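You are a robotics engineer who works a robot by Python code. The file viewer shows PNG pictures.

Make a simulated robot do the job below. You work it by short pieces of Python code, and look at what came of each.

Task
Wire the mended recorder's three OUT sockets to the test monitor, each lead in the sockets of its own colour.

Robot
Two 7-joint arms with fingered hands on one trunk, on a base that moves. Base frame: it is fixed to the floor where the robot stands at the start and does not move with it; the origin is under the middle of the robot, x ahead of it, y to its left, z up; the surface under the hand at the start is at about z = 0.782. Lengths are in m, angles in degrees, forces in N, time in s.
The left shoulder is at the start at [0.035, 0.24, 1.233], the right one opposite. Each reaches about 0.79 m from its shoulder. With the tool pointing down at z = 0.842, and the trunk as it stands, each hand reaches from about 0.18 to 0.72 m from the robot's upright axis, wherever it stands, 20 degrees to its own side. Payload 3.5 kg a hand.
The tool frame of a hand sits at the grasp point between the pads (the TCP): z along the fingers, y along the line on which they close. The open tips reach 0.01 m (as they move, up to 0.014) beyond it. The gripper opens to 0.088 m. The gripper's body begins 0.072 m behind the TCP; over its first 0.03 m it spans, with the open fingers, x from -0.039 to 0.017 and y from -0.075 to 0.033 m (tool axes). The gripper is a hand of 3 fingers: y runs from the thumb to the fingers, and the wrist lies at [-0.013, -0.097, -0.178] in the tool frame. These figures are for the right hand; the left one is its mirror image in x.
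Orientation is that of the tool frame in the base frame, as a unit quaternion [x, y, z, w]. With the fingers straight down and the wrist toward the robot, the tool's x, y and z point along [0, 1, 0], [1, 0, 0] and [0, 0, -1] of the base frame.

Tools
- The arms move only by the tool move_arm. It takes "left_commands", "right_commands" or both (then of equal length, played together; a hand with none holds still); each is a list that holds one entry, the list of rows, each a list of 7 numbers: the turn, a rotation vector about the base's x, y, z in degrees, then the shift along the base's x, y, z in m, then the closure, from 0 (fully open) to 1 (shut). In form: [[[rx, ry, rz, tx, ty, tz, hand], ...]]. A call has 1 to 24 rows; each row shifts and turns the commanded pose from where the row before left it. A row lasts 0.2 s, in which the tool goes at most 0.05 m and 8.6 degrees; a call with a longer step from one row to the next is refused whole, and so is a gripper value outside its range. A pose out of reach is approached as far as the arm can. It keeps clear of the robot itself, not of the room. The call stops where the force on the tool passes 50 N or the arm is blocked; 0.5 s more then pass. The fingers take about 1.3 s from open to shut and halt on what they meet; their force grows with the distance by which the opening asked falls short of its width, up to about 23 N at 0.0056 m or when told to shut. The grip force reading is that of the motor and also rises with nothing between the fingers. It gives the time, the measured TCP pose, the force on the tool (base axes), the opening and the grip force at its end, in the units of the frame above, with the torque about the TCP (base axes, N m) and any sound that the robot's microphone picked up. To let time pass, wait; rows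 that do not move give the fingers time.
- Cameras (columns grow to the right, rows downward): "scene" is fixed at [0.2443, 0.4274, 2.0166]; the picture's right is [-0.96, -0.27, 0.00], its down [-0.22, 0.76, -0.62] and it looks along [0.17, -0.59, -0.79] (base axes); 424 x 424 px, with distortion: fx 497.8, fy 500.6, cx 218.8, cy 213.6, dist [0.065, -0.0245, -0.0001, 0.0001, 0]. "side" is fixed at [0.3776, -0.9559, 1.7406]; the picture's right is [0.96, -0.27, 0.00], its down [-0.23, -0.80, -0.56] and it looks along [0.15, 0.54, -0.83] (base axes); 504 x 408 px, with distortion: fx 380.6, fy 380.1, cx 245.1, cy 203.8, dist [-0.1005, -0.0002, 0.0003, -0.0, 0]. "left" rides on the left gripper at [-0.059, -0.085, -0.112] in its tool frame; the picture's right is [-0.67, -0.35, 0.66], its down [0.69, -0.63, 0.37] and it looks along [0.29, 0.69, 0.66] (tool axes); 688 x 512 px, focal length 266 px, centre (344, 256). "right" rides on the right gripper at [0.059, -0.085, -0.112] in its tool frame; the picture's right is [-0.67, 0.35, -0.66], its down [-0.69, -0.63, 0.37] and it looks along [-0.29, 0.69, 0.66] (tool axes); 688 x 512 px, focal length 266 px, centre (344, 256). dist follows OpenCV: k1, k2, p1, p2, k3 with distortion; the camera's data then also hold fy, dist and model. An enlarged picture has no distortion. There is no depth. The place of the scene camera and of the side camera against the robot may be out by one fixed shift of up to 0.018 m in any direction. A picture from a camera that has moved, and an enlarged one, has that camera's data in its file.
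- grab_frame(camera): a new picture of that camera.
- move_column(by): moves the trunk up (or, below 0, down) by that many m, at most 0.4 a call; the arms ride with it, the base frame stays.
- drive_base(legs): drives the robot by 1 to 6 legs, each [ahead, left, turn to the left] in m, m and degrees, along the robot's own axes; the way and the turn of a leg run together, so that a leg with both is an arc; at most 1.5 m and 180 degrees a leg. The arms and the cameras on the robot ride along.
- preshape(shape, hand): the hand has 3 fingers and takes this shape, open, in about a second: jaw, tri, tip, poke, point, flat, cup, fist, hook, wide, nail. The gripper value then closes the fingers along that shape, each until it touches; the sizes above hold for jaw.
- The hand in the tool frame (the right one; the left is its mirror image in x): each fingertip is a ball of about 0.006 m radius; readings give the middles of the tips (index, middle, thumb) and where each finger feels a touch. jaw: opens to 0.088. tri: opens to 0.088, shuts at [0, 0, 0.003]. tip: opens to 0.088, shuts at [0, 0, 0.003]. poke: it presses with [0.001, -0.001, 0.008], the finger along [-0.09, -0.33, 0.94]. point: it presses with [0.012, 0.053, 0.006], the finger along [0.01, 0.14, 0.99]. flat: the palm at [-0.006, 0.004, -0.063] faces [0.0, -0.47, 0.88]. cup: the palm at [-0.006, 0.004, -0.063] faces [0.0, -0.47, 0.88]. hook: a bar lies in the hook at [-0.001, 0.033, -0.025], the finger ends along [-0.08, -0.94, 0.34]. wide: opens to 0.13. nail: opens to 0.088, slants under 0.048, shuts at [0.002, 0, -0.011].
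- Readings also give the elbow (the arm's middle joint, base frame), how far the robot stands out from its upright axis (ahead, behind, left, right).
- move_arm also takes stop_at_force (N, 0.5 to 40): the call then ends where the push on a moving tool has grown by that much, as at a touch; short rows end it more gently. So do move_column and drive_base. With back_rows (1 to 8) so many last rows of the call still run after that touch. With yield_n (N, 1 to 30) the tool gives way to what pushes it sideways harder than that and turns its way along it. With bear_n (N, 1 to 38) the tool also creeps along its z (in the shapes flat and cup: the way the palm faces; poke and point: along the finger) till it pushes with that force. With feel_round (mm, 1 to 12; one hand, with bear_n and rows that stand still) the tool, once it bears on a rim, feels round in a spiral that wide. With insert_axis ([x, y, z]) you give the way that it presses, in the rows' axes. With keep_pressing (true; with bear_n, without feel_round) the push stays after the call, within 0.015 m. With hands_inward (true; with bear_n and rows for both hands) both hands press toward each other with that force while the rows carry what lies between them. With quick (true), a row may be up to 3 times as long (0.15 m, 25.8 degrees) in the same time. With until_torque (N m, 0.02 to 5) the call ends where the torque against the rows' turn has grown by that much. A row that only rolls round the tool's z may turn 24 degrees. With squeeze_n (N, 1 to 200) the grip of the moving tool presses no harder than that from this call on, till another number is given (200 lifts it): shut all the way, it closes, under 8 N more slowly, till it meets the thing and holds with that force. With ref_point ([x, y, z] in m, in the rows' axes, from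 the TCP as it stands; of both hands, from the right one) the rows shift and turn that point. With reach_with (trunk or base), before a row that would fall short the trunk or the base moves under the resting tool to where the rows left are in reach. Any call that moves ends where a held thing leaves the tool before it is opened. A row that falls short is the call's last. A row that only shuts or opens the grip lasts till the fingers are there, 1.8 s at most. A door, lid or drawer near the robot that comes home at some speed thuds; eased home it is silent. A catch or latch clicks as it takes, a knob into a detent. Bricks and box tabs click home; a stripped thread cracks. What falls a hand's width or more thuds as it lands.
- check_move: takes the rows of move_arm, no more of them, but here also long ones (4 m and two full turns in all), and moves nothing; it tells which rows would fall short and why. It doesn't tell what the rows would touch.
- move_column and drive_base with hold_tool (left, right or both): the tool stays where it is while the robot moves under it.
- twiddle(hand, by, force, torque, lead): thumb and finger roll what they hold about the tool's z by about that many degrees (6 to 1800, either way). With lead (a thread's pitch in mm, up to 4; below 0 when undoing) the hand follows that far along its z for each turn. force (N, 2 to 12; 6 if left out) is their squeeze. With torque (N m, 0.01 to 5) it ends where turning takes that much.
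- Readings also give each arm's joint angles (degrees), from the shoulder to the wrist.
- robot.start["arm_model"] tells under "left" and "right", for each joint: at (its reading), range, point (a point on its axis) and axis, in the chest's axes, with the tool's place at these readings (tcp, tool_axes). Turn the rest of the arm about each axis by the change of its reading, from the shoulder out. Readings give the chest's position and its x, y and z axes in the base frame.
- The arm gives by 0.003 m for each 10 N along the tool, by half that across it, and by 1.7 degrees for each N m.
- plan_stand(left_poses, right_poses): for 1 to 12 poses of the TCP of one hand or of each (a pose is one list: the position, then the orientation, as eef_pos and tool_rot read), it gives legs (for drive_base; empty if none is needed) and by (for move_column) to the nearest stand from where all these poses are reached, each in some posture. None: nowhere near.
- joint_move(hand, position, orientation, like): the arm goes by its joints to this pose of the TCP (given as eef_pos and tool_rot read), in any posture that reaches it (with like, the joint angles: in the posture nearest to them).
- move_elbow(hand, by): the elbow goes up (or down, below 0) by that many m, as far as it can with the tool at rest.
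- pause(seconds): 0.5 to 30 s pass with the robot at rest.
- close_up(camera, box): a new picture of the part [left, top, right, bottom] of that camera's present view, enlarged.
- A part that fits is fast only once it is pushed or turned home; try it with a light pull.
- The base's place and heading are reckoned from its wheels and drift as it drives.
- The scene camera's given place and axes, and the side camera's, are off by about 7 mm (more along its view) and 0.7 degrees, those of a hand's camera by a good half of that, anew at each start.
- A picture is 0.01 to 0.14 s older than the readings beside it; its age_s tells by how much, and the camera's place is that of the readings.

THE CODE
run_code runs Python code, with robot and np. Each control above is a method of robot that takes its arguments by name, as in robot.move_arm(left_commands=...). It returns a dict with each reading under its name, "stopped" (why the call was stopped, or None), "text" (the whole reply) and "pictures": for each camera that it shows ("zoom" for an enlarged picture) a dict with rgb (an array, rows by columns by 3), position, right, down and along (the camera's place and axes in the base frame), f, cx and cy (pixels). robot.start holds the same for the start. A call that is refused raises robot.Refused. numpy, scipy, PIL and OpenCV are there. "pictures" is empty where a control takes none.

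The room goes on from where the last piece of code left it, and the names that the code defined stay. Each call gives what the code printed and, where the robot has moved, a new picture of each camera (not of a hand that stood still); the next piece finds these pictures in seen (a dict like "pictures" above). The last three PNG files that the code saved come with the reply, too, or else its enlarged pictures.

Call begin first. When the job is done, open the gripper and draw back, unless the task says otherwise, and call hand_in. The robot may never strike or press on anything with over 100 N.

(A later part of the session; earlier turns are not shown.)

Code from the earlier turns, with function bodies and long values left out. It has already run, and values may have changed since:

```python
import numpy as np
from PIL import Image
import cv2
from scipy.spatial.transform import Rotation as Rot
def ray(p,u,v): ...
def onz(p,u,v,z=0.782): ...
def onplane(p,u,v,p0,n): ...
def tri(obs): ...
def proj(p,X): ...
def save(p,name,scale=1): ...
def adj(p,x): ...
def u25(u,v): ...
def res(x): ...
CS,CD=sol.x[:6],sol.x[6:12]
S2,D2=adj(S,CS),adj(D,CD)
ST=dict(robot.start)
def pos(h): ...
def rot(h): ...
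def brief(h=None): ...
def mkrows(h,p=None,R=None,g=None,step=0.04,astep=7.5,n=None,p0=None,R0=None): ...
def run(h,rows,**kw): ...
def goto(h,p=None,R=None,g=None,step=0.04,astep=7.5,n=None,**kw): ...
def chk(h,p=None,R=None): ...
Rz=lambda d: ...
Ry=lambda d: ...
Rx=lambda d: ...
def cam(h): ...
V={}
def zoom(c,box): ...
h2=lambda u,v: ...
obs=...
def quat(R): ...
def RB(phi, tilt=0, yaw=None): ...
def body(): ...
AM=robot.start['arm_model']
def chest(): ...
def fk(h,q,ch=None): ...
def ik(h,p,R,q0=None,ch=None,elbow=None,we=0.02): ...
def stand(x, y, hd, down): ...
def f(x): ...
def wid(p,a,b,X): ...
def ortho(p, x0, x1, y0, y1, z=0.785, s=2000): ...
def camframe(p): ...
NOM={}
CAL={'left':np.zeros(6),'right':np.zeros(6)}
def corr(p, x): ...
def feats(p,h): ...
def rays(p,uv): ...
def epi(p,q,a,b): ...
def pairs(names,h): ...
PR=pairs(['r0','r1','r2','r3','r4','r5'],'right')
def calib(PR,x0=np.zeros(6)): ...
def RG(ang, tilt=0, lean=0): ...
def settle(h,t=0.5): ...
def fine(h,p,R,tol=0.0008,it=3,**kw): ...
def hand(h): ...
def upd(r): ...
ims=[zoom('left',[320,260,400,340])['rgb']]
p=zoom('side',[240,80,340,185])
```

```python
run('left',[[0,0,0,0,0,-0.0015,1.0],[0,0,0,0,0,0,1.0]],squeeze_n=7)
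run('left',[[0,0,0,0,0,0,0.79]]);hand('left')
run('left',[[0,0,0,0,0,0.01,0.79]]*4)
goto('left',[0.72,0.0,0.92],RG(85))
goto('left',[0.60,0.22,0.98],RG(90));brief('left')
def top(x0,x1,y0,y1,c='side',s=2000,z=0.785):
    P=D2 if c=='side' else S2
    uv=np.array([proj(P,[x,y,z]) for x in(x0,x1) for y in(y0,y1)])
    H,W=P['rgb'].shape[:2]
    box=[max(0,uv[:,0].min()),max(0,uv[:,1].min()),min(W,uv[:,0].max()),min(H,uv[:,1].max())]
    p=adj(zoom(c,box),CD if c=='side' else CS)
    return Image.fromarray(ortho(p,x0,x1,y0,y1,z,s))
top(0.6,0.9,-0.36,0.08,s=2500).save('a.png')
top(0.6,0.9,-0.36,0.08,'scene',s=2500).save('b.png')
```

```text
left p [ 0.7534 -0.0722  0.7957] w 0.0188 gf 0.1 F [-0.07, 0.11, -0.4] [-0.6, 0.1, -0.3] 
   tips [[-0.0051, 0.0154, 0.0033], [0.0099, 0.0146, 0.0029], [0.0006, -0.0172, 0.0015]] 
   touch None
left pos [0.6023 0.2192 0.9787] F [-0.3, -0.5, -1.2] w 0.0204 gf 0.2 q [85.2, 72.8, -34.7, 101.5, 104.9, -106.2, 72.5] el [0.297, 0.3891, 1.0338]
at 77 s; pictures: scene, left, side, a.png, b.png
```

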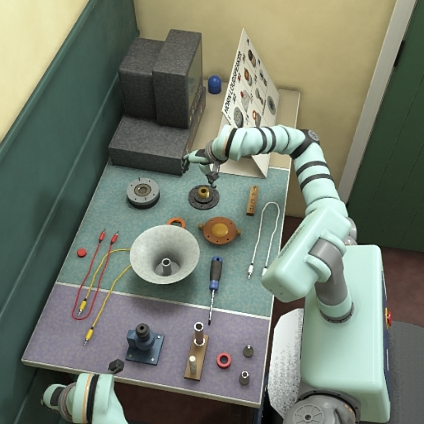

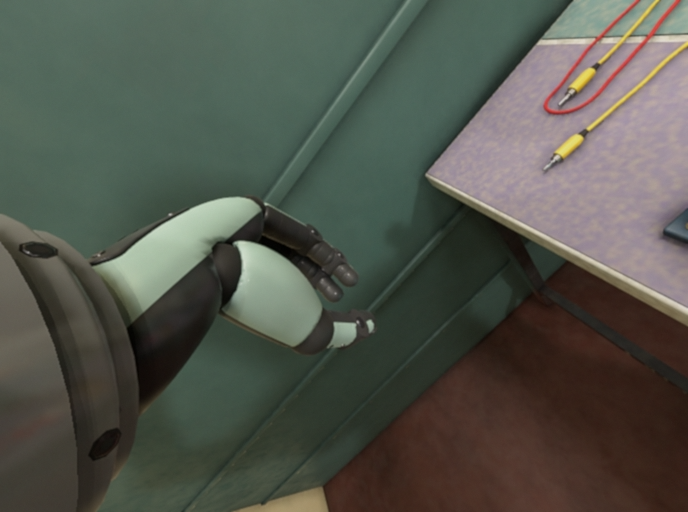

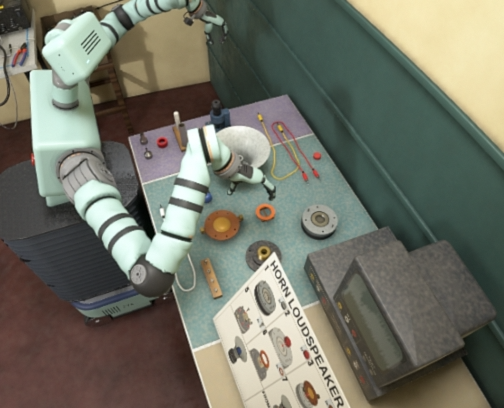

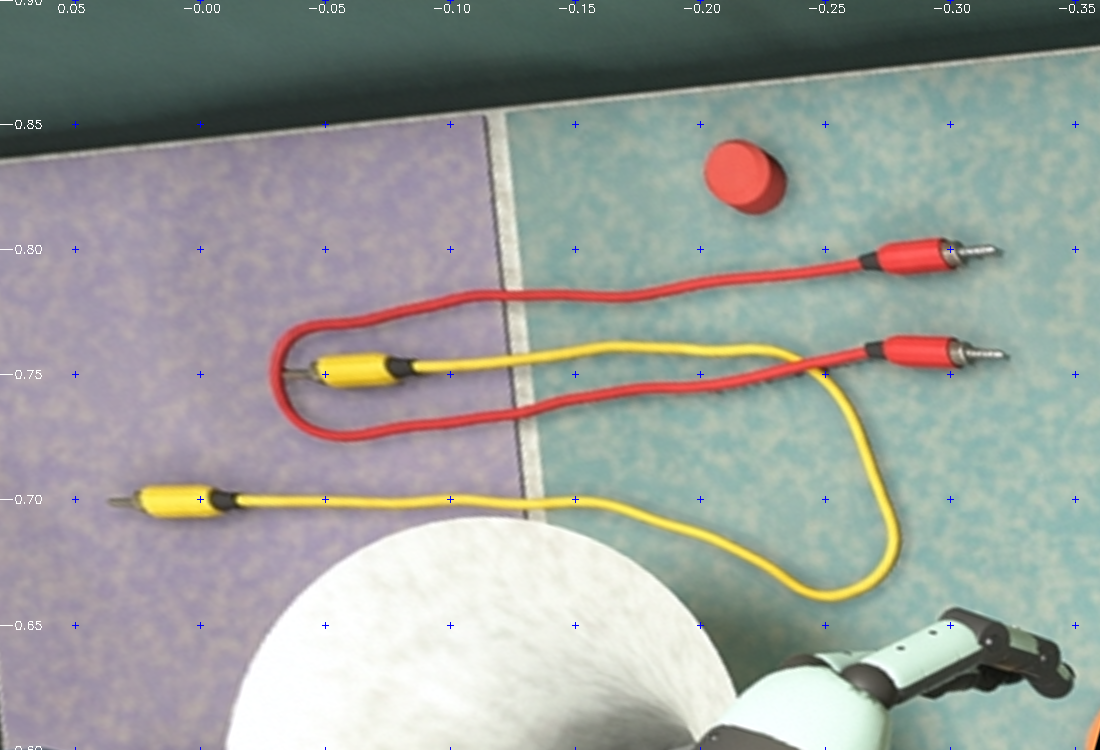

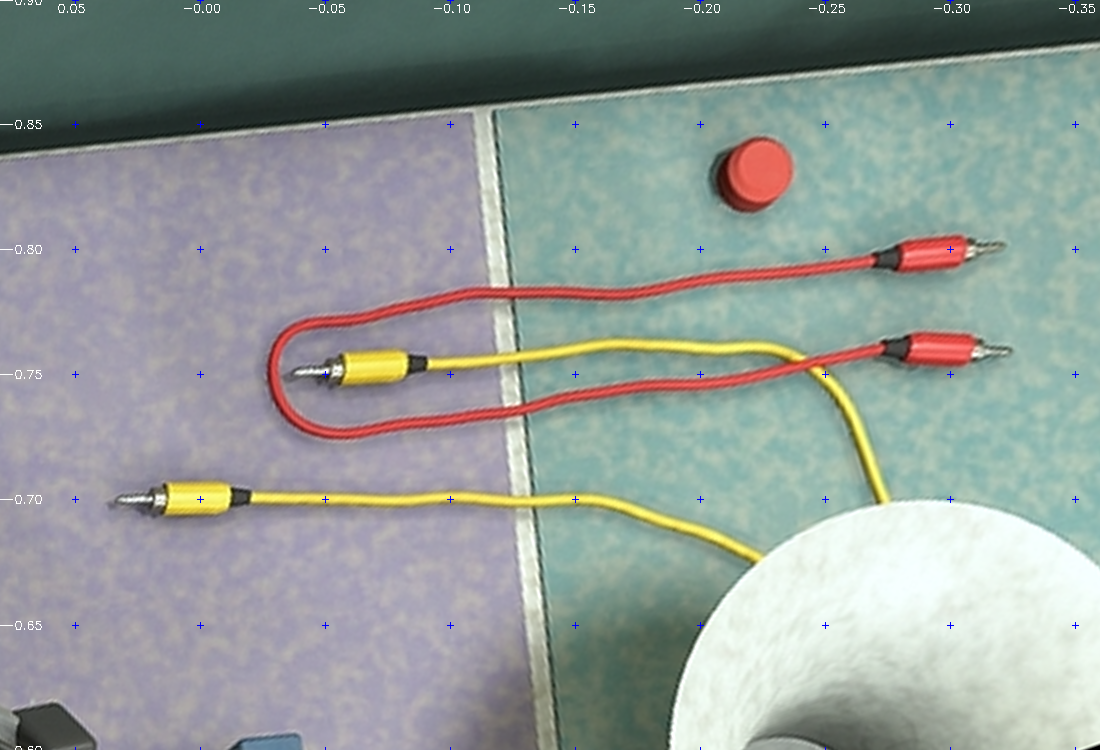

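```python
run('right',[[0,0,0,0,0,0,0.74]])
views=[([0.58,-0.45,0.95],RG(60,lean=10)),([0.58,-0.50,0.93],RG(20,lean=20)),([0.53,-0.53,0.90],RG(25,lean=25,tilt=15)),([0.62,-0.50,0.93],RG(5,lean=5,tilt=-20)),([0.60,-0.45,0.93],RG(90,lean=10,tilt=-25)),([0.62,-0.42,0.93],RG(140,lean=5,tilt=0))]
q=ST['right_joint angles']
for p,R in views:
    q,e,pts=ik('right',np.array(p),R,q0=q);print(q.round(0),round(e,4),pts[3].round(3),pts[5].round(3),(p+R@NOM['right'][0]).round(3))
```

```text
[  47.   80.    0.  122.   97. -133.  116.] 0.0 [ 0.297 -0.59   0.976] [ 0.464 -0.398  1.108] [ 0.521 -0.346  1.046]
[ 121.   92. -102.  117.  107. -137.  170.] 0.0002 [ 0.317 -0.561  1.12 ] [ 0.516 -0.362  1.064] [ 0.597 -0.368  1.007]
[ 153.  112. -145.  135.   74. -119.  170.] 0.0035 [ 0.226 -0.603  1.099] [ 0.42  -0.408  1.017] [ 0.515 -0.4    0.98 ]
[ 135.   68. -130.   75.  137. -128.  147.] 0.0 [ 0.39  -0.467  1.162] [ 0.656 -0.385  1.093] [ 0.704 -0.398  1.008]
[ 140.  103. -121.  124.   74.  -79.   76.] 0.0 [ 0.263 -0.584  1.128] [ 0.474 -0.395  1.079] [ 0.497 -0.354  0.992]
[ 121.  101. -104.   93.  149.  -59.  -26.] 0.0 [ 0.279 -0.582  1.115] [ 0.558 -0.514  1.099] [ 0.513 -0.453  1.035]
at 79 s; pictures: scene, right, side
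```

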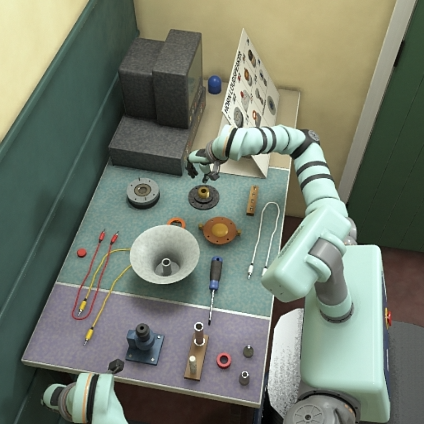

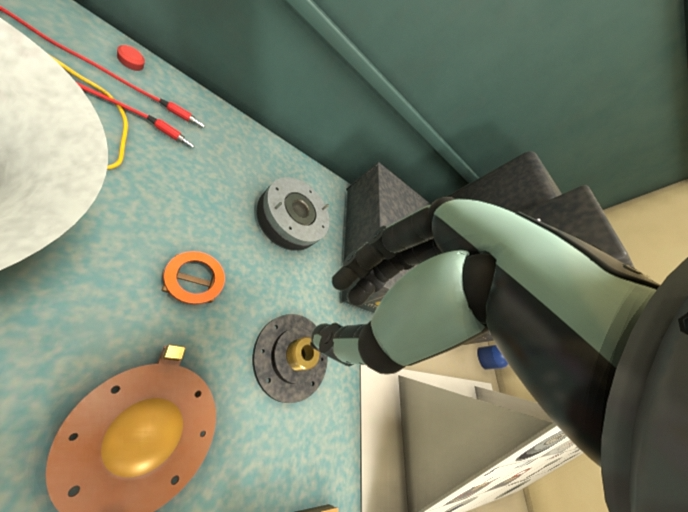

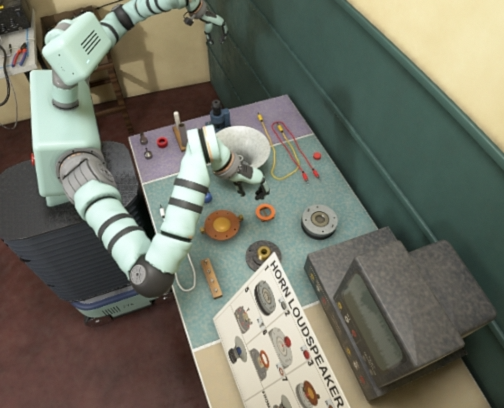

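```python
def sbox(P,c,R,hs):
    d=abs((P-c)@R)-hs;return np.linalg.norm(np.maximum(d,0),axis=1)+np.minimum(d.max(1),0)
def scyl(P,x,y,r,z0,z1):
    d=np.stack([np.hypot(P[:,0]-x,P[:,1]-y)-r,abs(P[:,2]-(z0+z1)/2)-(z1-z0)/2],1);return np.linalg.norm(np.maximum(d,0),axis=1)+np.minimum(d.max(1),0)
def cornerbox(c0,R,lo,hi):
    lo=np.array(lo);hi=np.array(hi);c=np.array(c0)+R@((lo+hi)/2);return lambda P:sbox(P,c,R,(hi-lo)/2)
Rc=Rz(6.3);cb=np.array([0.566,-0.636,0.782])
def gusset(P):
    L=(P-cb)@Rc;n=np.array([0.215,0.05]);n/=np.linalg.norm(n)
    d1=(L[:,0]+0.01)*n[0]+L[:,2]*n[1];d2=-((L[:,0]+0.19)*0.873-L[:,2]*0.488)
    d=np.stack([np.maximum(d1,d2),abs(L[:,1]+0.079)-0.003],1);return np.linalg.norm(np.maximum(d,0),axis=1)+np.minimum(d.max(1),0)
OBS=dict(
 table=cornerbox([0.234,0,0],Rz(6.1),[0,-1.135,0.75],[0.612,0.04,0.782]),
 wall=cornerbox([0.234,0,0],Rz(6.1),[0.63,-2,0],[1,1,2.5]),
 rec=cornerbox([0.645,-0.584,0],Rz(4.3),[0,-0.36,0.782],[0.24,0,0.870]),
 mon=cornerbox([0.659,-0.711,0],Rz(4.3),[0,-0.22,0.87],[0.21,0,1.097]),
 board=cornerbox(cb+Rc@[-0.19,0,0],Rc@Ry(29.2),[-0.003,-0.425,0],[0.003,0,0.309]),
 gusset=gusset,
 horn=lambda P:scyl(P,0.562,-0.219,0.093,0.782,0.904),
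 mag=lambda P:scyl(P,0.736,-0.471,0.05,0.782,0.835),
 plate=lambda P:np.minimum(scyl(P,0.552,-0.525,0.048,0.782,0.798),scyl(P,0.552,-0.525,0.016,0.782,0.823)),
 dia=lambda P:scyl(P,0.46,-0.41,0.06,0.782,0.81),
 clamp=lambda P:scyl(P,0.545,-0.008,0.045,0.782,0.907),
 strip=lambda P:sbox(P,np.array([0.39,-0.555,0.795]),Rz(6),np.array([0.012,0.06,0.02])),
 tube=lambda P:scyl(P,0.40,-0.04,0.06,0.782,0.87))
def handspheres(h):
    s=1 if h=='right' else -1;L=[]
    for t in np.linspace(0,1,4):
        L.append(('finger',[-0.002,0.012+0.03*t,0.0-0.05*t],0.013 if t else 0.009));L.append(('thumb',[0,-0.012-0.035*t,-0.05*t],0.009+0.006*t))
    for y in(0.008,-0.02,-0.05): L.append(('palm',[-0.011,y,-0.09],0.028))
    L.append(('flange',[-0.013,-0.058,-0.127],0.042))
    c,C=NOM['right'];L.append(('cam',c-0.011*C[:,2],0.023));L.append(('cam',(c+np.array([-0.013,-0.07,-0.14]))/2,0.015))
    return [n for n,_,_ in L],np.array([p for _,p,_ in L])*[s,1,1],np.array([r for _,_,r in L])
HS={h:handspheres(h) for h in('left','right')}
def clear(h,q,p=None,R=None,ch=None,skip=('finger','thumb'),k=3):
    P,RR,pts=fk(h,q,ch)
    if p is not None: P,RR=p,R
    n,hp,hr=HS[h];n=list(n);X=list(hp@RR.T+P);r=list(hr)
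    for t in np.linspace(0,1,7):
        X.append(pts[1]+(pts[3]-pts[1])*t);r.append(0.055);n.append('upper')
        X.append(pts[3]+(pts[5]-pts[3])*t);r.append(0.05 if t in(0,1) else 0.043);n.append('fore' if t<1 else 'wrist')
    X=np.array(X);r=np.array(r);out=[]
    m=np.array([a not in skip for a in n])
    for o,f in OBS.items():
        d=np.where(m,f(X)-r,9);i=d.argmin();out.append((round(float(d[i]),3),n[i],o))
    return sorted(out)[:k]
def ikl(h,p,R,q0,ch=None):
    # local least-motion IK
    q=np.array(q0,float);rg=np.array(AM[h]['range'])
    for it in range(15):
        P,RR,pts=fk(h,q,ch);e=np.r_[p-P,0.2*Rot.from_matrix(R@RR.T).as_rotvec()]
        if np.linalg.norm(e)<2e-4:break
        J=np.zeros((6,7))
        for i in range(7):
            d=q.copy();d[i]+=0.1;P2,R2,_=fk(h,d,ch);J[:,i]=np.r_[P2-P,0.2*Rot.from_matrix(R2@RR.T).as_rotvec()]/0.1
        q=np.clip(q+J.T@np.linalg.solve(J@J.T+1e-8*np.eye(6),e),rg[:,0],rg[:,1])
    return q,np.linalg.norm(e)
def sgo(h,p=None,R=None,g=None,step=0.03,astep=6,chunk=4,margin=0.012,dry=False,q0=None,p0=None,R0=None,**kw):
    rows=mkrows(h,p,R,g,step,astep,p0=p0,R0=R0);P=pos(h) if p0 is None else np.array(p0,float);RR=rot(h) if R0 is None else R0
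    q=np.array(ST[h+'_joint angles'] if q0 is None else q0,float);worst=(9,)
    for i in range(0,len(rows),chunk):
        for r in rows[i:i+chunk]:
            P=P+r[3:6];RR=Rot.from_rotvec(np.radians(r[:3])).as_matrix()@RR
            q,e=ikl(h,P,RR,q);c=clear(h,q,P,RR)[0];worst=min(worst,c)
            if not dry and (c[0]<margin or e>0.006): print('HALT before',P,c,'ik',round(e,4),q.round(0));return False
        if not dry:
            r=run(h,rows[i:i+chunk],**kw);q=np.array(ST[h+'_joint angles'],float)
            if r['stopped']: return False
            if 'out of reach' in r['text']: print([l for l in r['text'].split('\n') if 'reach' in l]);return False
    if dry: print('dry',np.array(p).round(3),'q',q.round(0),'ik',round(e,4),'el',fk(h,q)[2][3].round(3),'worst',worst);return q
    print(h,'at',pos(h),'q',q.round(0),'el',ST[h+'_elbow'],'worst',worst,'now',clear(h,q,pos(h),rot(h))[0]);return True
print(clear('right',ST['right_joint angles']))
q=None;p0=None;R0=None
for p,R in [([0.62,-0.46,0.92],RG(60,lean=0)),([0.62,-0.52,0.90],RG(15,lean=10)),([0.60,-0.60,0.90],RB(20)),([0.615,-0.70,0.902],RB(35)),([0.62,-0.81,0.902],RB(35)),([0.648,-0.81,0.902],RB(35))]:
    q=sgo('right',p,R,dry=True,q0=q,p0=p0,R0=R0);p0,R0=p,R
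print(clear('right',q,np.array(p),R,k=6,skip=()))
```

```text
[(0.151, 'upper', 'board'), (0.172, 'upper', 'strip'), (0.177, 'upper', 'table')]
dry [ 0.62 -0.46  0.92] q [  54.   74.   -6.  107.   97. -131.  106.] ik 0.0 el [ 0.327 -0.57   0.958] worst (0.095, 'upper', 'board')
dry [ 0.62 -0.52  0.9 ] q [  70.   80.  -39.   99.  110. -155.  167.] ik 0.0 el [ 0.343 -0.564  1.009] worst (0.097, 'upper', 'board')
dry [ 0.6 -0.6  0.9] q [  65.   85.  -40.   96.  103. -156.  170.] ik 0.0 el [ 0.32  -0.579  1.015] worst (0.075, 'palm', 'board')
dry [ 0.615 -0.7    0.902] q [  57.   85.  -37.   85.   64. -130.  143.] ik 0.0 el [ 0.309 -0.586  0.998] worst (0.052, 'palm', 'mon')
dry [ 0.62  -0.81   0.902] q [ 60.  86. -42.  62.  49. -98. 121.] ik 0.0 el [ 0.31  -0.585  1.006] worst (-0.015, 'fore', 'board')
dry [ 0.648 -0.81   0.902] q [ 67.  79. -43.  51.  43. -94. 115.] ik 0.0001 el [ 0.342 -0.564  0.995] worst (-0.003, 'flange', 'mon')
[(-0.003, 'flange', 'mon'), (0.001, 'fore', 'board'), (0.02, 'thumb', 'rec'), (0.064, 'flange', 'gusset'), (0.104, 'thumb', 'table'), (0.129, 'upper', 'strip')]
at 79 s; pictures: none, as the robot has not moved
```

```python
def swivel(h,p,R,q0,ch=None):
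    P,RR,pts=fk(h,q0,ch);sh=pts[1];w=np.array(p)+R@np.array([-0.0126*(1 if h=='right' else -1),-0.0968,-0.178])
    ax=(w-sh);d=np.linalg.norm(ax);ax/=d;out=[]
    u=np.array([0,0,-1.])-ax*(-ax[2]);u/=np.linalg.norm(u);v=np.cross(ax,u)*(-1 if h=='right' else 1)
    if v[1]>0 and h=='right': v=-v
    rad=np.sqrt(max(1e-4,0.295**2-(d/2)**2));q=q0
    for a in range(0,181,20):
        el=sh+ax*d*0.51+rad*(u*np.cos(np.radians(a))+v*np.sin(np.radians(a)))
        q,e,pts=ik(h,np.array(p),R,q0=q,ch=ch,elbow=el,we=0.1)
        out.append((a,q,e,pts[3],clear(h,q,np.array(p),R,ch=ch,k=4)))
    return out
for phi,tilt in[(35,0),(45,0),(35,8),(45,8),(55,8)]:
    R=RB(phi,tilt);print(phi,tilt,R[:,2])
    for a,q,e,el,c in swivel('right',[0.649,-0.81,0.902],R,[60,50,0,50,20,-100,120])[1:6:2]: print('   ',a,q.round(0),round(e,4),el.round(3),c)
```

```text
35 0 [ 0.043  -0.572  -0.8192]
    20 [ 61.  53.  23.  50. -15. -86.  83.] 0.0 [ 0.378 -0.507  0.907] [(-0.004, 'flange', 'mon'), (0.032, 'fore', 'board'), (0.037, 'upper', 'strip'), (0.053, 'palm', 'rec')]
    60 [ 59.  69. -12.  50.  21. -95. 103.] 0.0 [ 0.35  -0.551  0.95 ] [(-0.004, 'flange', 'mon'), (0.011, 'fore', 'board'), (0.053, 'palm', 'rec'), (0.065, 'flange', 'gusset')]
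    100 [ 75.  82. -61.  51.  51. -92. 119.] 0.0 [ 0.344 -0.563  1.016] [(-0.004, 'flange', 'mon'), (-0.001, 'fore', 'board'), (0.053, 'palm', 'rec'), (0.065, 'flange', 'gusset')]
45 0 [ 0.053  -0.7051 -0.7071]
    20 [ 58.  49.  25.  53. -28. -80.  87.] 0.0 [ 0.371 -0.5    0.883] [(0.0, 'palm', 'mon'), (0.013, 'upper', 'strip'), (0.029, 'cam', 'rec'), (0.044, 'upper', 'dia')]
    60 [ 55.  66. -10.  53.   9. -94. 107.] 0.0 [ 0.344 -0.549  0.929] [(0.0, 'palm', 'mon'), (0.021, 'fore', 'board'), (0.029, 'cam', 'rec'), (0.063, 'flange', 'gusset')]
    100 [ 70.  81. -58.  54.  41. -96. 126.] 0.0 [ 0.342 -0.564  1.   ] [(0.0, 'palm', 'mon'), (0.011, 'fore', 'board'), (0.029, 'cam', 'rec'), (0.063, 'flange', 'gusset')]
35 8 [ 0.1814 -0.556  -0.8112]
    20 [ 55.  52.  28.  59. -11. -82.  82.] 0.0 [ 0.359 -0.514  0.885] [(0.01, 'flange', 'mon'), (0.016, 'upper', 'strip'), (0.02, 'fore', 'board'), (0.047, 'flange', 'gusset')]
    60 [ 50.  70.  -4.  59.  22. -91. 105.] 0.0 [ 0.324 -0.567  0.938] [(-0.006, 'fore', 'board'), (0.01, 'flange', 'mon'), (0.047, 'flange', 'gusset'), (0.055, 'palm', 'rec')]
    100 [ 67.  87. -54.  60.  48. -87. 124.] 0.0 [ 0.317 -0.581  1.018] [(-0.016, 'fore', 'board'), (0.01, 'flange', 'mon'), (0.047, 'flange', 'gusset'), (0.055, 'palm', 'rec')]
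45 8 [ 0.1913 -0.6878 -0.7002]
    20 [ 52.  48.  28.  62. -25. -75.  84.] 0.0 [ 0.352 -0.506  0.863] [(-0.003, 'upper', 'strip'), (0.013, 'palm', 'mon'), (0.026, 'upper', 'table'), (0.034, 'cam', 'rec')]
    60 [ 47.  67.  -4.  61.   8. -89. 109.] 0.0 [ 0.319 -0.564  0.918] [(0.009, 'fore', 'board'), (0.013, 'palm', 'mon'), (0.034, 'cam', 'rec'), (0.045, 'flange', 'gusset')]
    100 [ 62.  85. -52.  62.  37. -91. 131.] 0.0 [ 0.317 -0.582  1.002] [(-0.004, 'fore', 'board'), (0.013, 'palm', 'mon'), (0.034, 'cam', 'rec'), (0.045, 'flange', 'gusset')]
55 8 [ 0.1996 -0.7985 -0.568 ]
    20 [ 50.  45.  29.  61. -40. -68.  90.] 0.0 [ 0.346 -0.499  0.846] [(-0.014, 'upper', 'strip'), (0.007, 'cam', 'rec'), (0.009, 'upper', 'table'), (0.013, 'palm', 'mon')]
    60 [ 45.  65.  -4.  61.  -5. -87. 113.] 0.0 [ 0.316 -0.559  0.901] [(0.007, 'cam', 'rec'), (0.013, 'palm', 'mon'), (0.018, 'fore', 'board'), (0.042, 'flange', 'gusset')]
    100 [ 59.  82. -51.  62.  27. -94. 136.] 0.0 [ 0.319 -0.579  0.985] [(0.007, 'cam', 'rec'), (0.008, 'fore', 'board'), (0.013, 'palm', 'mon'), (0.042, 'flange', 'gusset')]
at 79 s; pictures: none, as the robot has not moved
```

```python
def shot(n,h='right'):
    settle(h,0.6);V[n]=cam(h);return V[n]
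shot('r6')
views=[([0.62,-0.44,0.92],RG(125,lean=5,tilt=0)),([0.64,-0.42,0.91],RG(90,lean=15,tilt=-20)),([0.63,-0.45,0.91],RG(80,lean=-10,tilt=20)),([0.62,-0.48,0.90],RG(40,lean=25)),([0.56,-0.57,0.875],RG(25,lean=25,tilt=5))]
for i,(p,R) in enumerate(views):
    if not sgo('right',p,R): break
    shot('r%d'%(7+i))
```

```text
HALT before [ 0.6113 -0.4398  0.9256] (0.007, 'upper', 'strip') ik 0.0 [  50.   51.   25.  102.  111. -134.   39.]
at 83 s; pictures: scene, right, side
```

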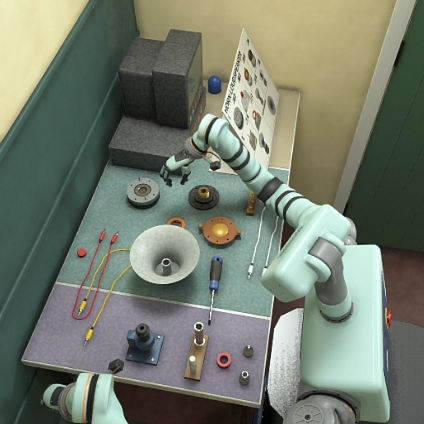

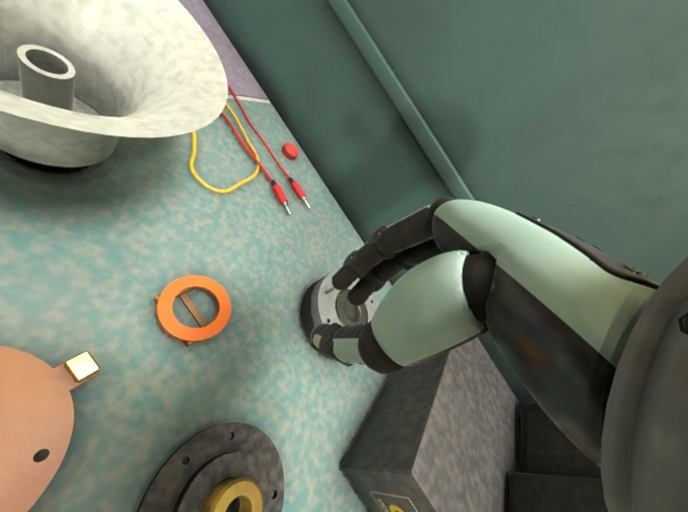

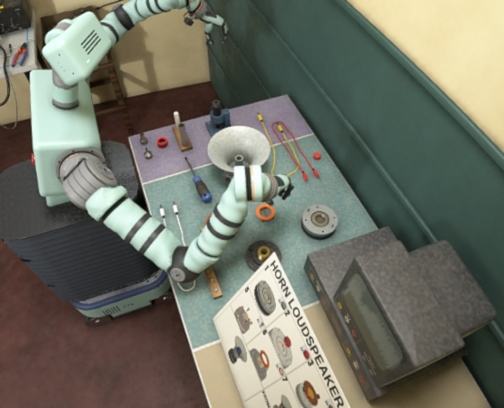

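```python
brief('right');shot('r7')
r=upd(robot.move_column(by=0.09,hold_tool='both'));body();brief('right')
def sgo(h,p=None,R=None,g=None,step=0.03,astep=6,chunk=3,margin=0.012,dry=False,q0=None,p0=None,R0=None,lift=True,**kw):
    rows=mkrows(h,p,R,g,step,astep,p0=p0,R0=R0);P=pos(h) if p0 is None else np.array(p0,float);RR=rot(h) if R0 is None else R0
    q=np.array(ST[h+'_joint angles'] if q0 is None else q0,float);worst=(9,)
    for i in range(0,len(rows),chunk):
        for attempt in range(3):
            P2,R2,q2=P.copy(),RR.copy(),q.copy();cs=[];low=9;emax=0
            for r in rows[i:i+chunk]:
                P2=P2+r[3:6];R2=Rot.from_rotvec(np.radians(r[:3])).as_matrix()@R2
                q2,e=ikl(h,P2,R2,q2);cl=clear(h,q2,P2,R2,k=6);cs.append(cl[0]);emax=max(emax,e)
                low=min([low]+[c[0] for c in cl if c[1] in('upper','fore') and c[2] not in('board','gusset','mon','wall')])
            if not dry and lift and low<0.035 and attempt<2:
                upd(robot.move_elbow(hand=h,by=0.04));q=np.array(ST[h+'_joint angles'],float);print('  elbow up',ST[h+'_elbow'])
            else: break
        P,RR,q=P2,R2,q2;c=min(cs);worst=min(worst,c)
        if not dry:
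            if c[0]<margin or emax>0.006: print('HALT before',P,c,'ik',round(emax,4),q.round(0));return False
            r=run(h,rows[i:i+chunk],**kw);q=np.array(ST[h+'_joint angles'],float)
            worst=min(worst,clear(h,q,pos(h),rot(h))[0])
            if r['stopped']: return False
            if 'out of reach' in r['text']: print([l for l in r['text'].split('\n') if 'reach' in l]);return False
    if dry: print('dry',np.array(p).round(3),'q',q.round(0),'ik',round(e,4),'el',fk(h,q)[2][3].round(3),'worst',worst);return q
    print(h,'at',pos(h),'q',q.round(0),'el',ST[h+'_elbow'],'worst',worst,'now',clear(h,q,pos(h),rot(h))[0]);return True
for i,(p,R) in enumerate(views[1:]):
    if not sgo('right',p,R): break
    shot('r%d'%(8+i))
```

```text
right pos [ 0.6014 -0.4409  0.9313] F [-1.2, 0.1, 0.1] w 0.0224 gf 0.1 q [48.3, 53.6, 24.2, 105.4, 110.8, -133.1, 46.3] el [0.3359, -0.5316, 0.8735]
base [0.0104, -0.1014, 5.4] chest [0.0423, -0.0963, 1.1149] tilt 10.5 travel [-0.196, 0.259] out [0.664, 0.245, 0.525, 0.504]
right pos [ 0.6023 -0.4391  0.9292] F [-0.4, 0.6, -0.3] w 0.0224 gf 0.0 q [39.5, 32.7, 26.2, 98.5, 85.4, -124.4, 23.4] el [0.2935, -0.4618, 0.9072]
right at [ 0.6396 -0.4219  0.9125] q [  35.   24.   11.  108.   33. -100.   26.] el [0.2721, -0.425, 0.8774] worst (0.037, 'upper', 'table') now (0.038, 'upper', 'table')
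right at [ 0.6306 -0.448   0.9085] q [  52.   21.   41.   84.   68. -136.   49.] el [0.3451, -0.3965, 0.9253] worst (0.042, 'upper', 'table') now (0.077, 'upper', 'dia')
  elbow up [0.2694, -0.4894, 0.9146]
right at [ 0.6188 -0.4805  0.8989] q [  33.   36.   -4.  105.   20. -116.   97.] el [0.2655, -0.4725, 0.8957] worst (0.042, 'upper', 'table') now (0.045, 'cam', 'horn')
right at [ 0.5597 -0.5702  0.8742] q [  21.   36.    7.  108.   18. -117.  104.] el [0.2122, -0.4951, 0.8811] worst (0.052, 'cam', 'horn') now (0.066, 'upper', 'table')
at 100 s; pictures: scene, right, side
```

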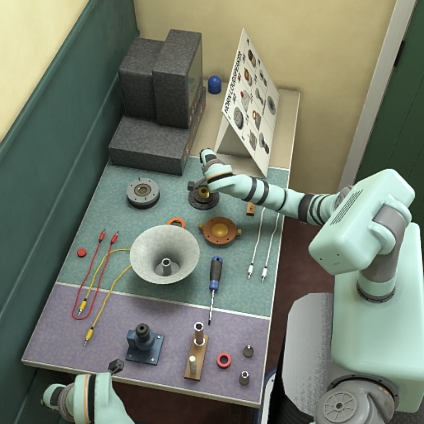

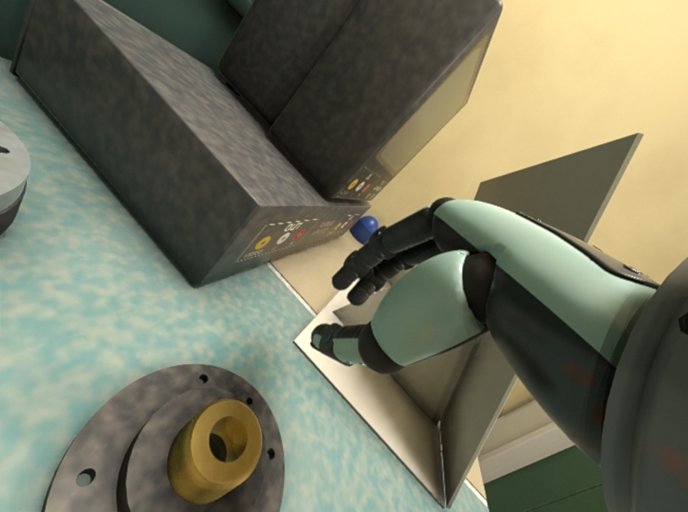

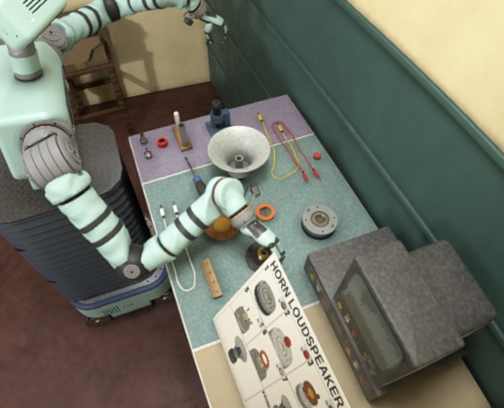

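```python
SOC={'oy':[0.647,-0.628,0.826],'ow':[0.6497,-0.662,0.826],'or':[0.652,-0.696,0.826],'my':[0.661,-0.739,0.902],'mw':[0.6635,-0.773,0.902],'mr':[0.666,-0.808,0.902]}
def zat(c,X,half=45,ref=None):
    p=corr(cam(c),CAL[c]) if c in CAL else (D2 if c=='side' else S2)
    u,v=proj(p,X);H,W=p['rgb'].shape[:2];hv=half*H/W
    u=min(max(u,half),W-half);v=min(max(v,hv),H-hv)
    return zoom(c,[u-half,v-hv,u+half,v+hv])
def socshots(n):
    V[n+'o']=zat('right',SOC['ow'],57);V[n+'m']=zat('right',SOC['mw'],57)
socshots('r11')
if sgo('right',[0.47,-0.57,0.87],RG(30,lean=12,tilt=-5)): shot('r12');socshots('r12')
if sgo('right',[0.50,-0.575,0.93],RG(22,lean=10,tilt=0)): shot('r13');socshots('r13')
PR2=pairs(['r%d'%i for i in range(6,14)],'right')
xr2=calib(PR2);xr=calib(PR+PR2);CAL['right']=xr
Image.fromarray(np.vstack([np.hstack([V[n+k]['rgb'] for k in 'om']) for n in('r11','r12','r13')])).save('a.png')
```

```text
right at [ 0.4678 -0.5725  0.8734] q [  14.   30.   21.  123.   37. -135.   92.] el [0.1667, -0.4838, 0.8553] worst (0.055, 'palm', 'board') now (0.055, 'palm', 'board')
right at [ 0.5019 -0.5729  0.9306] q [  31.   26.   27.  117.   36. -148.   96.] el [0.2551, -0.4468, 0.8747] worst (0.04, 'upper', 'table') now (0.04, 'upper', 'table')
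r6 r7 129; r6 r8 157; r6 r9 170; r6 r10 52; r6 r11 20; r6 r12 14; r6 r13 32; r7 r8 71; r7 r9 175; r7 r11 20; r7 r13 83; r8 r9 66; r8 r10 51; r8 r11 33; r9 r10 12; r9 r11 30; r10 r11 21; r11 r12 55; r11 r13 126; r12 r13 164; 
 [-0.0021 -0.0008  0.0082 -0.0102  0.0017  0.0107] [0.0003 0.0003 0.0003 0.0006 0.0009 0.0007] 0.8856124908468304 0.37894186941803926

 [-0.0022 -0.0003  0.0083 -0.0096  0.0018  0.0115] [0.0002 0.0003 0.0002 0.0005 0.0006 0.0006] 0.31409336356990336 0.14868062337527482
at 103 s; pictures: scene, right, side, a.png
```

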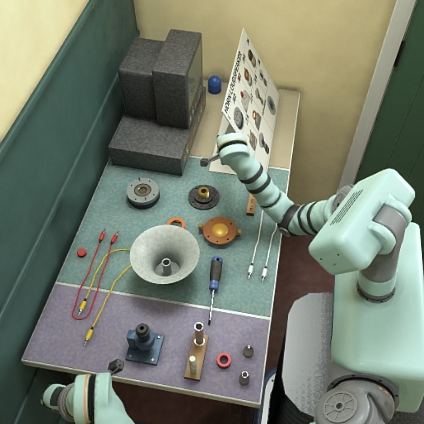

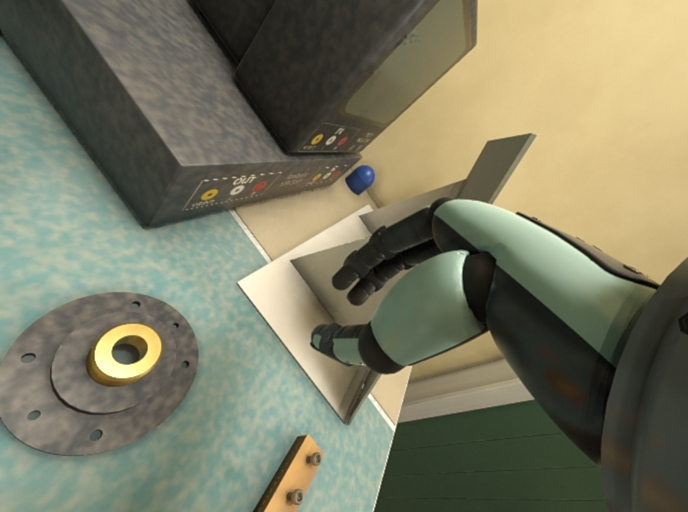

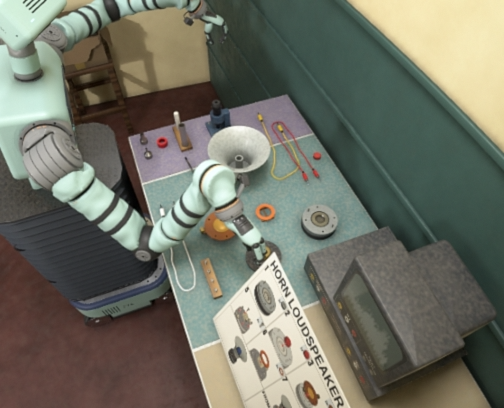

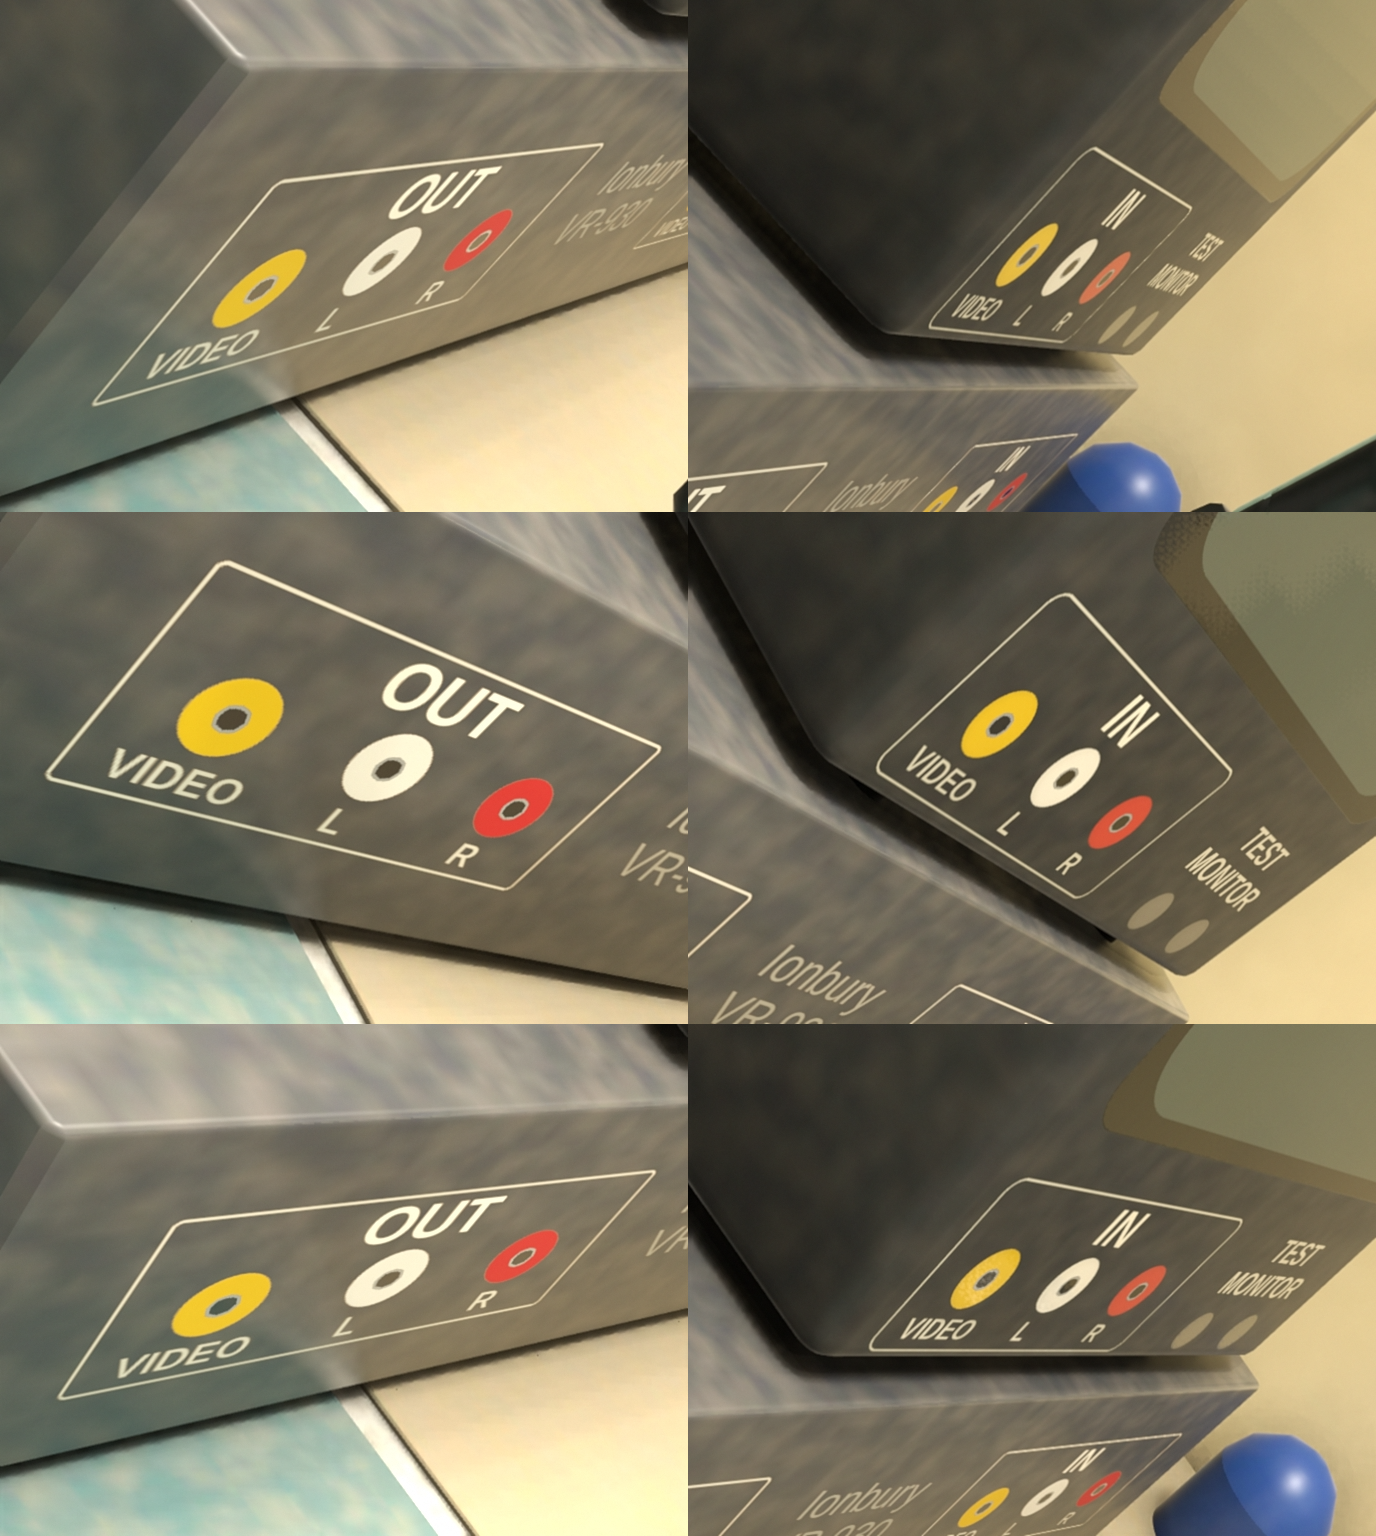

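```python
px={'r11':dict(oy=(261,289),ow=(383,262),orr=(479,241),my=(340,255),mw=(382,268),mr=(417,279)),
'r12':dict(oy=(231.5,206),ow=(388,255.5),orr=(513.5,297),my=(312,213),mw=(377.5,266.5),mr=(432.5,311)),
'r13':dict(oy=(223,282),ow=(388.5,255.5),orr=(522,233),my=(299.5,256),mw=(380,262.5),mr=(449.5,268))}
zsd=zoom('side',[300,255,390,385]);f3=adj(zsd,CD)
sd=dict(oy=(147,66),ow=(165,101),orr=(182,138),my=(232,154),mw=(254,197),mr=(277,241))
for k in px['r11']:
    o=[(corr(V[n+k[0]],xr),*px[n][k]) for n in px]
    X,e=tri(o);X2,e2=tri([(corr(a,xr),b,c) for a,b,c in obs[k][:2]])
    print(k,X,e*1000,'old',X2,e2*1000,'side px',proj(f3,X),sd[k]);SOC[k[:2]]=X
for a,b in(('oy','or'),('my','mr')):
    d=SOC[b]-SOC[a];print(np.linalg.norm(d)/2,np.degrees(np.arctan2(d[0],-d[1])))
p=corr(V['r13'],xr);p=corr(zoom('right',[290,240,410,380]),xr)
im=np.ascontiguousarray(p['rgb']).copy()
T=np.mean([upd(robot.pause(seconds=0.5))['right_fingertips'] for i in range(2)],0);print(T)
for t in T:
    X=pos('right')+rot('right')@t;c=proj(p,X);cv2.circle(im,tuple(int(x) for x in c),int(p['f']*0.006/((X-p['position'])@p['along'])),(255,0,0),1)
Image.fromarray(im).save('a.png')
```

```text
oy [ 0.6443 -0.6334  0.823 ] [0.2972 0.2772 0.2186] old [ 0.6435 -0.6305  0.8223] [0.1189 0.1189] side px [144.5711  69.8693] (147, 66)
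ow [ 0.6465 -0.6675  0.8231] [0.2964 0.3102 0.2997] old [ 0.646  -0.6651  0.822 ] [0.1168 0.1168] side px [161.5663 105.5748] (165, 101)
orr [ 0.6489 -0.7019  0.823 ] [0.1763 0.1435 0.0911] old [ 0.6484 -0.6996  0.8218] [0.1367 0.1367] side px [179.478  143.0919] (182, 138)
my [ 0.6568 -0.7446  0.8979] [0.2235 0.1799 0.3562] old [ 0.6564 -0.7425  0.8964] [0.1468 0.1468] side px [227.448  159.5413] (232, 154)
mw [ 0.6589 -0.7782  0.8978] [0.2037 0.0334 0.2365] old [ 0.6586 -0.7764  0.8964] [0.1106 0.1106] side px [248.3306 201.8672] (254, 197)
mr [ 0.6612 -0.8124  0.8977] [0.1711 0.1217 0.2419] old [ 0.6612 -0.8113  0.8961] [0.0888 0.0888] side px [270.6373 246.8072] (277, 241)
0.034287098894444104 3.8071562435970288
0.0339945275607261 3.753719561550318
[[ 0.0044  0.0182  0.0033]
 [-0.0088  0.0172  0.0032]
 [-0.0001 -0.0182  0.0028]]
at 104 s; pictures: scene, side, a.png
```

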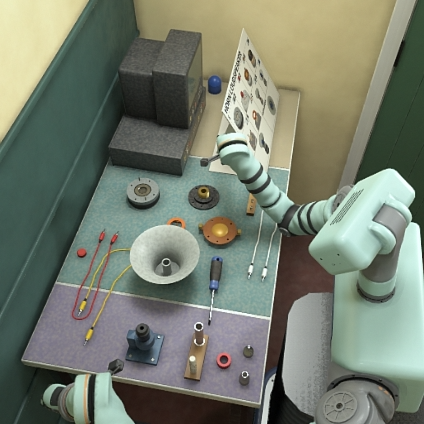

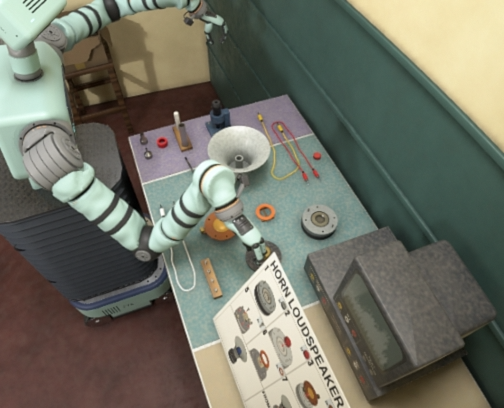

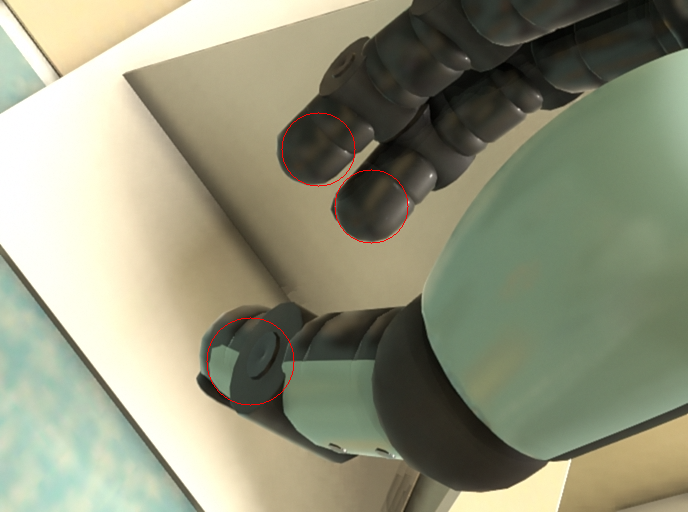

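```python
YAW=3.8
c11,c12,c13=[corr(V[n],xr) for n in('r11','r12','r13')]
print('cb',tri([(c11,293,342),(c13,237,283)]),'top',tri([(c11,642,133.5),(c13,537,134.5)]),'front',tri([(c11,447,506),(c13,346,423)]),'g',onz(c13,290,260,.785))
print('rec',tri([(corr(V['r11o'],xr),243,68),(corr(V['r13o'],xr),59,108)]))
print('moncorner',tri([(corr(V['r11m'],xr),200,332),(corr(V['r13m'],xr),128,329)]))
c6=corr(V['r6'],xr);c7=corr(V['r7'],xr)
print('ring',onz(c6,194,277,.792),onz(c7,194,306,.792),'mag',onz(c6,299,208,.82))
print('r1',onz(c6,204,126,.788),onz(c6,160,102,.788),'r2',onz(c6,193,146,.788),onz(c6,146,119,.788))
cb=np.array([0.566,-0.641,0.782])
OBS['rec']=cornerbox([0.6415,-0.589,0],Rz(3.8),[0,-0.36,0.782],[0.24,0,0.867])
OBS['mon']=cornerbox([0.6548,-0.716,0],Rz(3.8),[0,-0.22,0.867],[0.21,0,1.095])
OBS['board']=cornerbox(cb+Rc@[-0.19,0,0],Rc@Ry(29.2),[-0.003,-0.425,0],[0.003,0,0.307])
for dn in(0.155,0.205,0.25):
    ch=stand(0.0105,-0.1015,5.4,dn)
    R=RG(97,lean=1)
    print(dn,[(a,round(e,4),el.round(2),c[0]) for a,q,e,el,c in swivel('right',[0.797,-0.288,0.792],R,[70,20,-15,60,45,-98,60],ch)[0:6:2]])
```

```text
cb (array([ 0.5639, -0.6394,  0.778 ]), array([0.0006, 0.0006])) top (array([ 0.5224, -0.6403,  1.0459]), array([0.0003, 0.0003])) front (array([ 0.3778, -0.6515,  0.7885]), array([0.0007, 0.0007])) g [ 0.5619 -0.7195  0.785 ]
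rec (array([ 0.6434, -0.59  ,  0.8653]), array([0.0001, 0.0001]))
moncorner (array([ 0.6571, -0.7156,  0.8741]), array([0., 0.]))
ring [ 0.5943 -0.3882  0.792 ] [ 0.5931 -0.3872  0.792 ] mag [ 0.7282 -0.4679  0.82  ]
r1 [ 0.7956 -0.323   0.788 ] [ 0.7882 -0.2734  0.788 ] r2 [ 0.7543 -0.3253  0.788 ] [ 0.7521 -0.2745  0.788 ]
0.155 [(0, np.float64(0.0), array([ 0.41, -0.32,  0.96]), (0.017, 'fore', 'horn')), (40, np.float64(0.0), array([ 0.42, -0.36,  0.97]), (0.019, 'cam', 'horn')), (80, np.float64(0.0), array([ 0.42, -0.38,  1.01]), (0.019, 'cam', 'horn'))]
0.205 [(0, np.float64(0.0), array([ 0.42, -0.32,  0.89]), (-0.024, 'fore', 'horn')), (40, np.float64(0.0), array([ 0.43, -0.39,  0.91]), (0.009, 'fore', 'horn')), (80, np.float64(0.0), array([ 0.43, -0.42,  0.97]), (0.019, 'cam', 'horn'))]
0.25 [(0, np.float64(0.0), array([ 0.44, -0.32,  0.84]), (-0.039, 'fore', 'horn')), (40, np.float64(0.0), array([ 0.44, -0.4 ,  0.87]), (0.004, 'fore', 'horn')), (80, np.float64(0.0), array([ 0.45, -0.44,  0.95]), (0.019, 'cam', 'horn'))]
at 104 s; pictures: none, as the robot has not moved
```

```python
OBS['mag']=lambda P:scyl(P,0.730,-0.470,0.05,0.782,0.835)
ok=sgo('right',[0.58,-0.48,0.95],RG(45,lean=5)) and sgo('right',[0.70,-0.36,0.92],RG(96,lean=2))
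if ok:
    upd(robot.move_column(by=-0.05,hold_tool='both'));body();brief('right')
    ok=sgo('right',[0.791,-0.293,0.84],RG(96,lean=1.5),step=0.02)
    shot('t');p=corr(zoom('right',[230,250,370,370]),xr);save(p,'a.png');pz=p
```

```text
right at [ 0.5846 -0.4775  0.9473] q [  42.   25.   18.  109.   47. -146.   88.] el [0.3062, -0.4218, 0.9006] worst (0.042, 'upper', 'table') now (0.062, 'upper', 'table')
right at [ 0.6965 -0.361   0.9207] q [  53.   33.    3.   83.   60. -105.   40.] el [0.3472, -0.4331, 0.9531] worst (0.068, 'upper', 'table') now (0.095, 'upper', 'dia')
base [0.0104, -0.1014, 5.4] chest [0.0629, -0.0933, 1.0627] tilt 14.6 travel [-0.146, 0.309] out [0.704, 0.245, 0.533, 0.438]
right pos [ 0.6973 -0.3607  0.9218] F [-0.6, 0.2, -0.5] w 0.0224 gf 0.1 q [59.3, 36.7, 5.5, 89.4, 69.7, -118.8, 49.4] el [0.3759, -0.4377, 0.9105]
right at [ 0.7922 -0.2924  0.8393] q [ 72.  28.  -6.  54.  49. -85.  33.] el [0.415, -0.3716, 0.9415] worst (0.037, 'fore', 'horn') now (0.037, 'fore', 'horn')
at 114 s; pictures: scene, right, side, a.png
```

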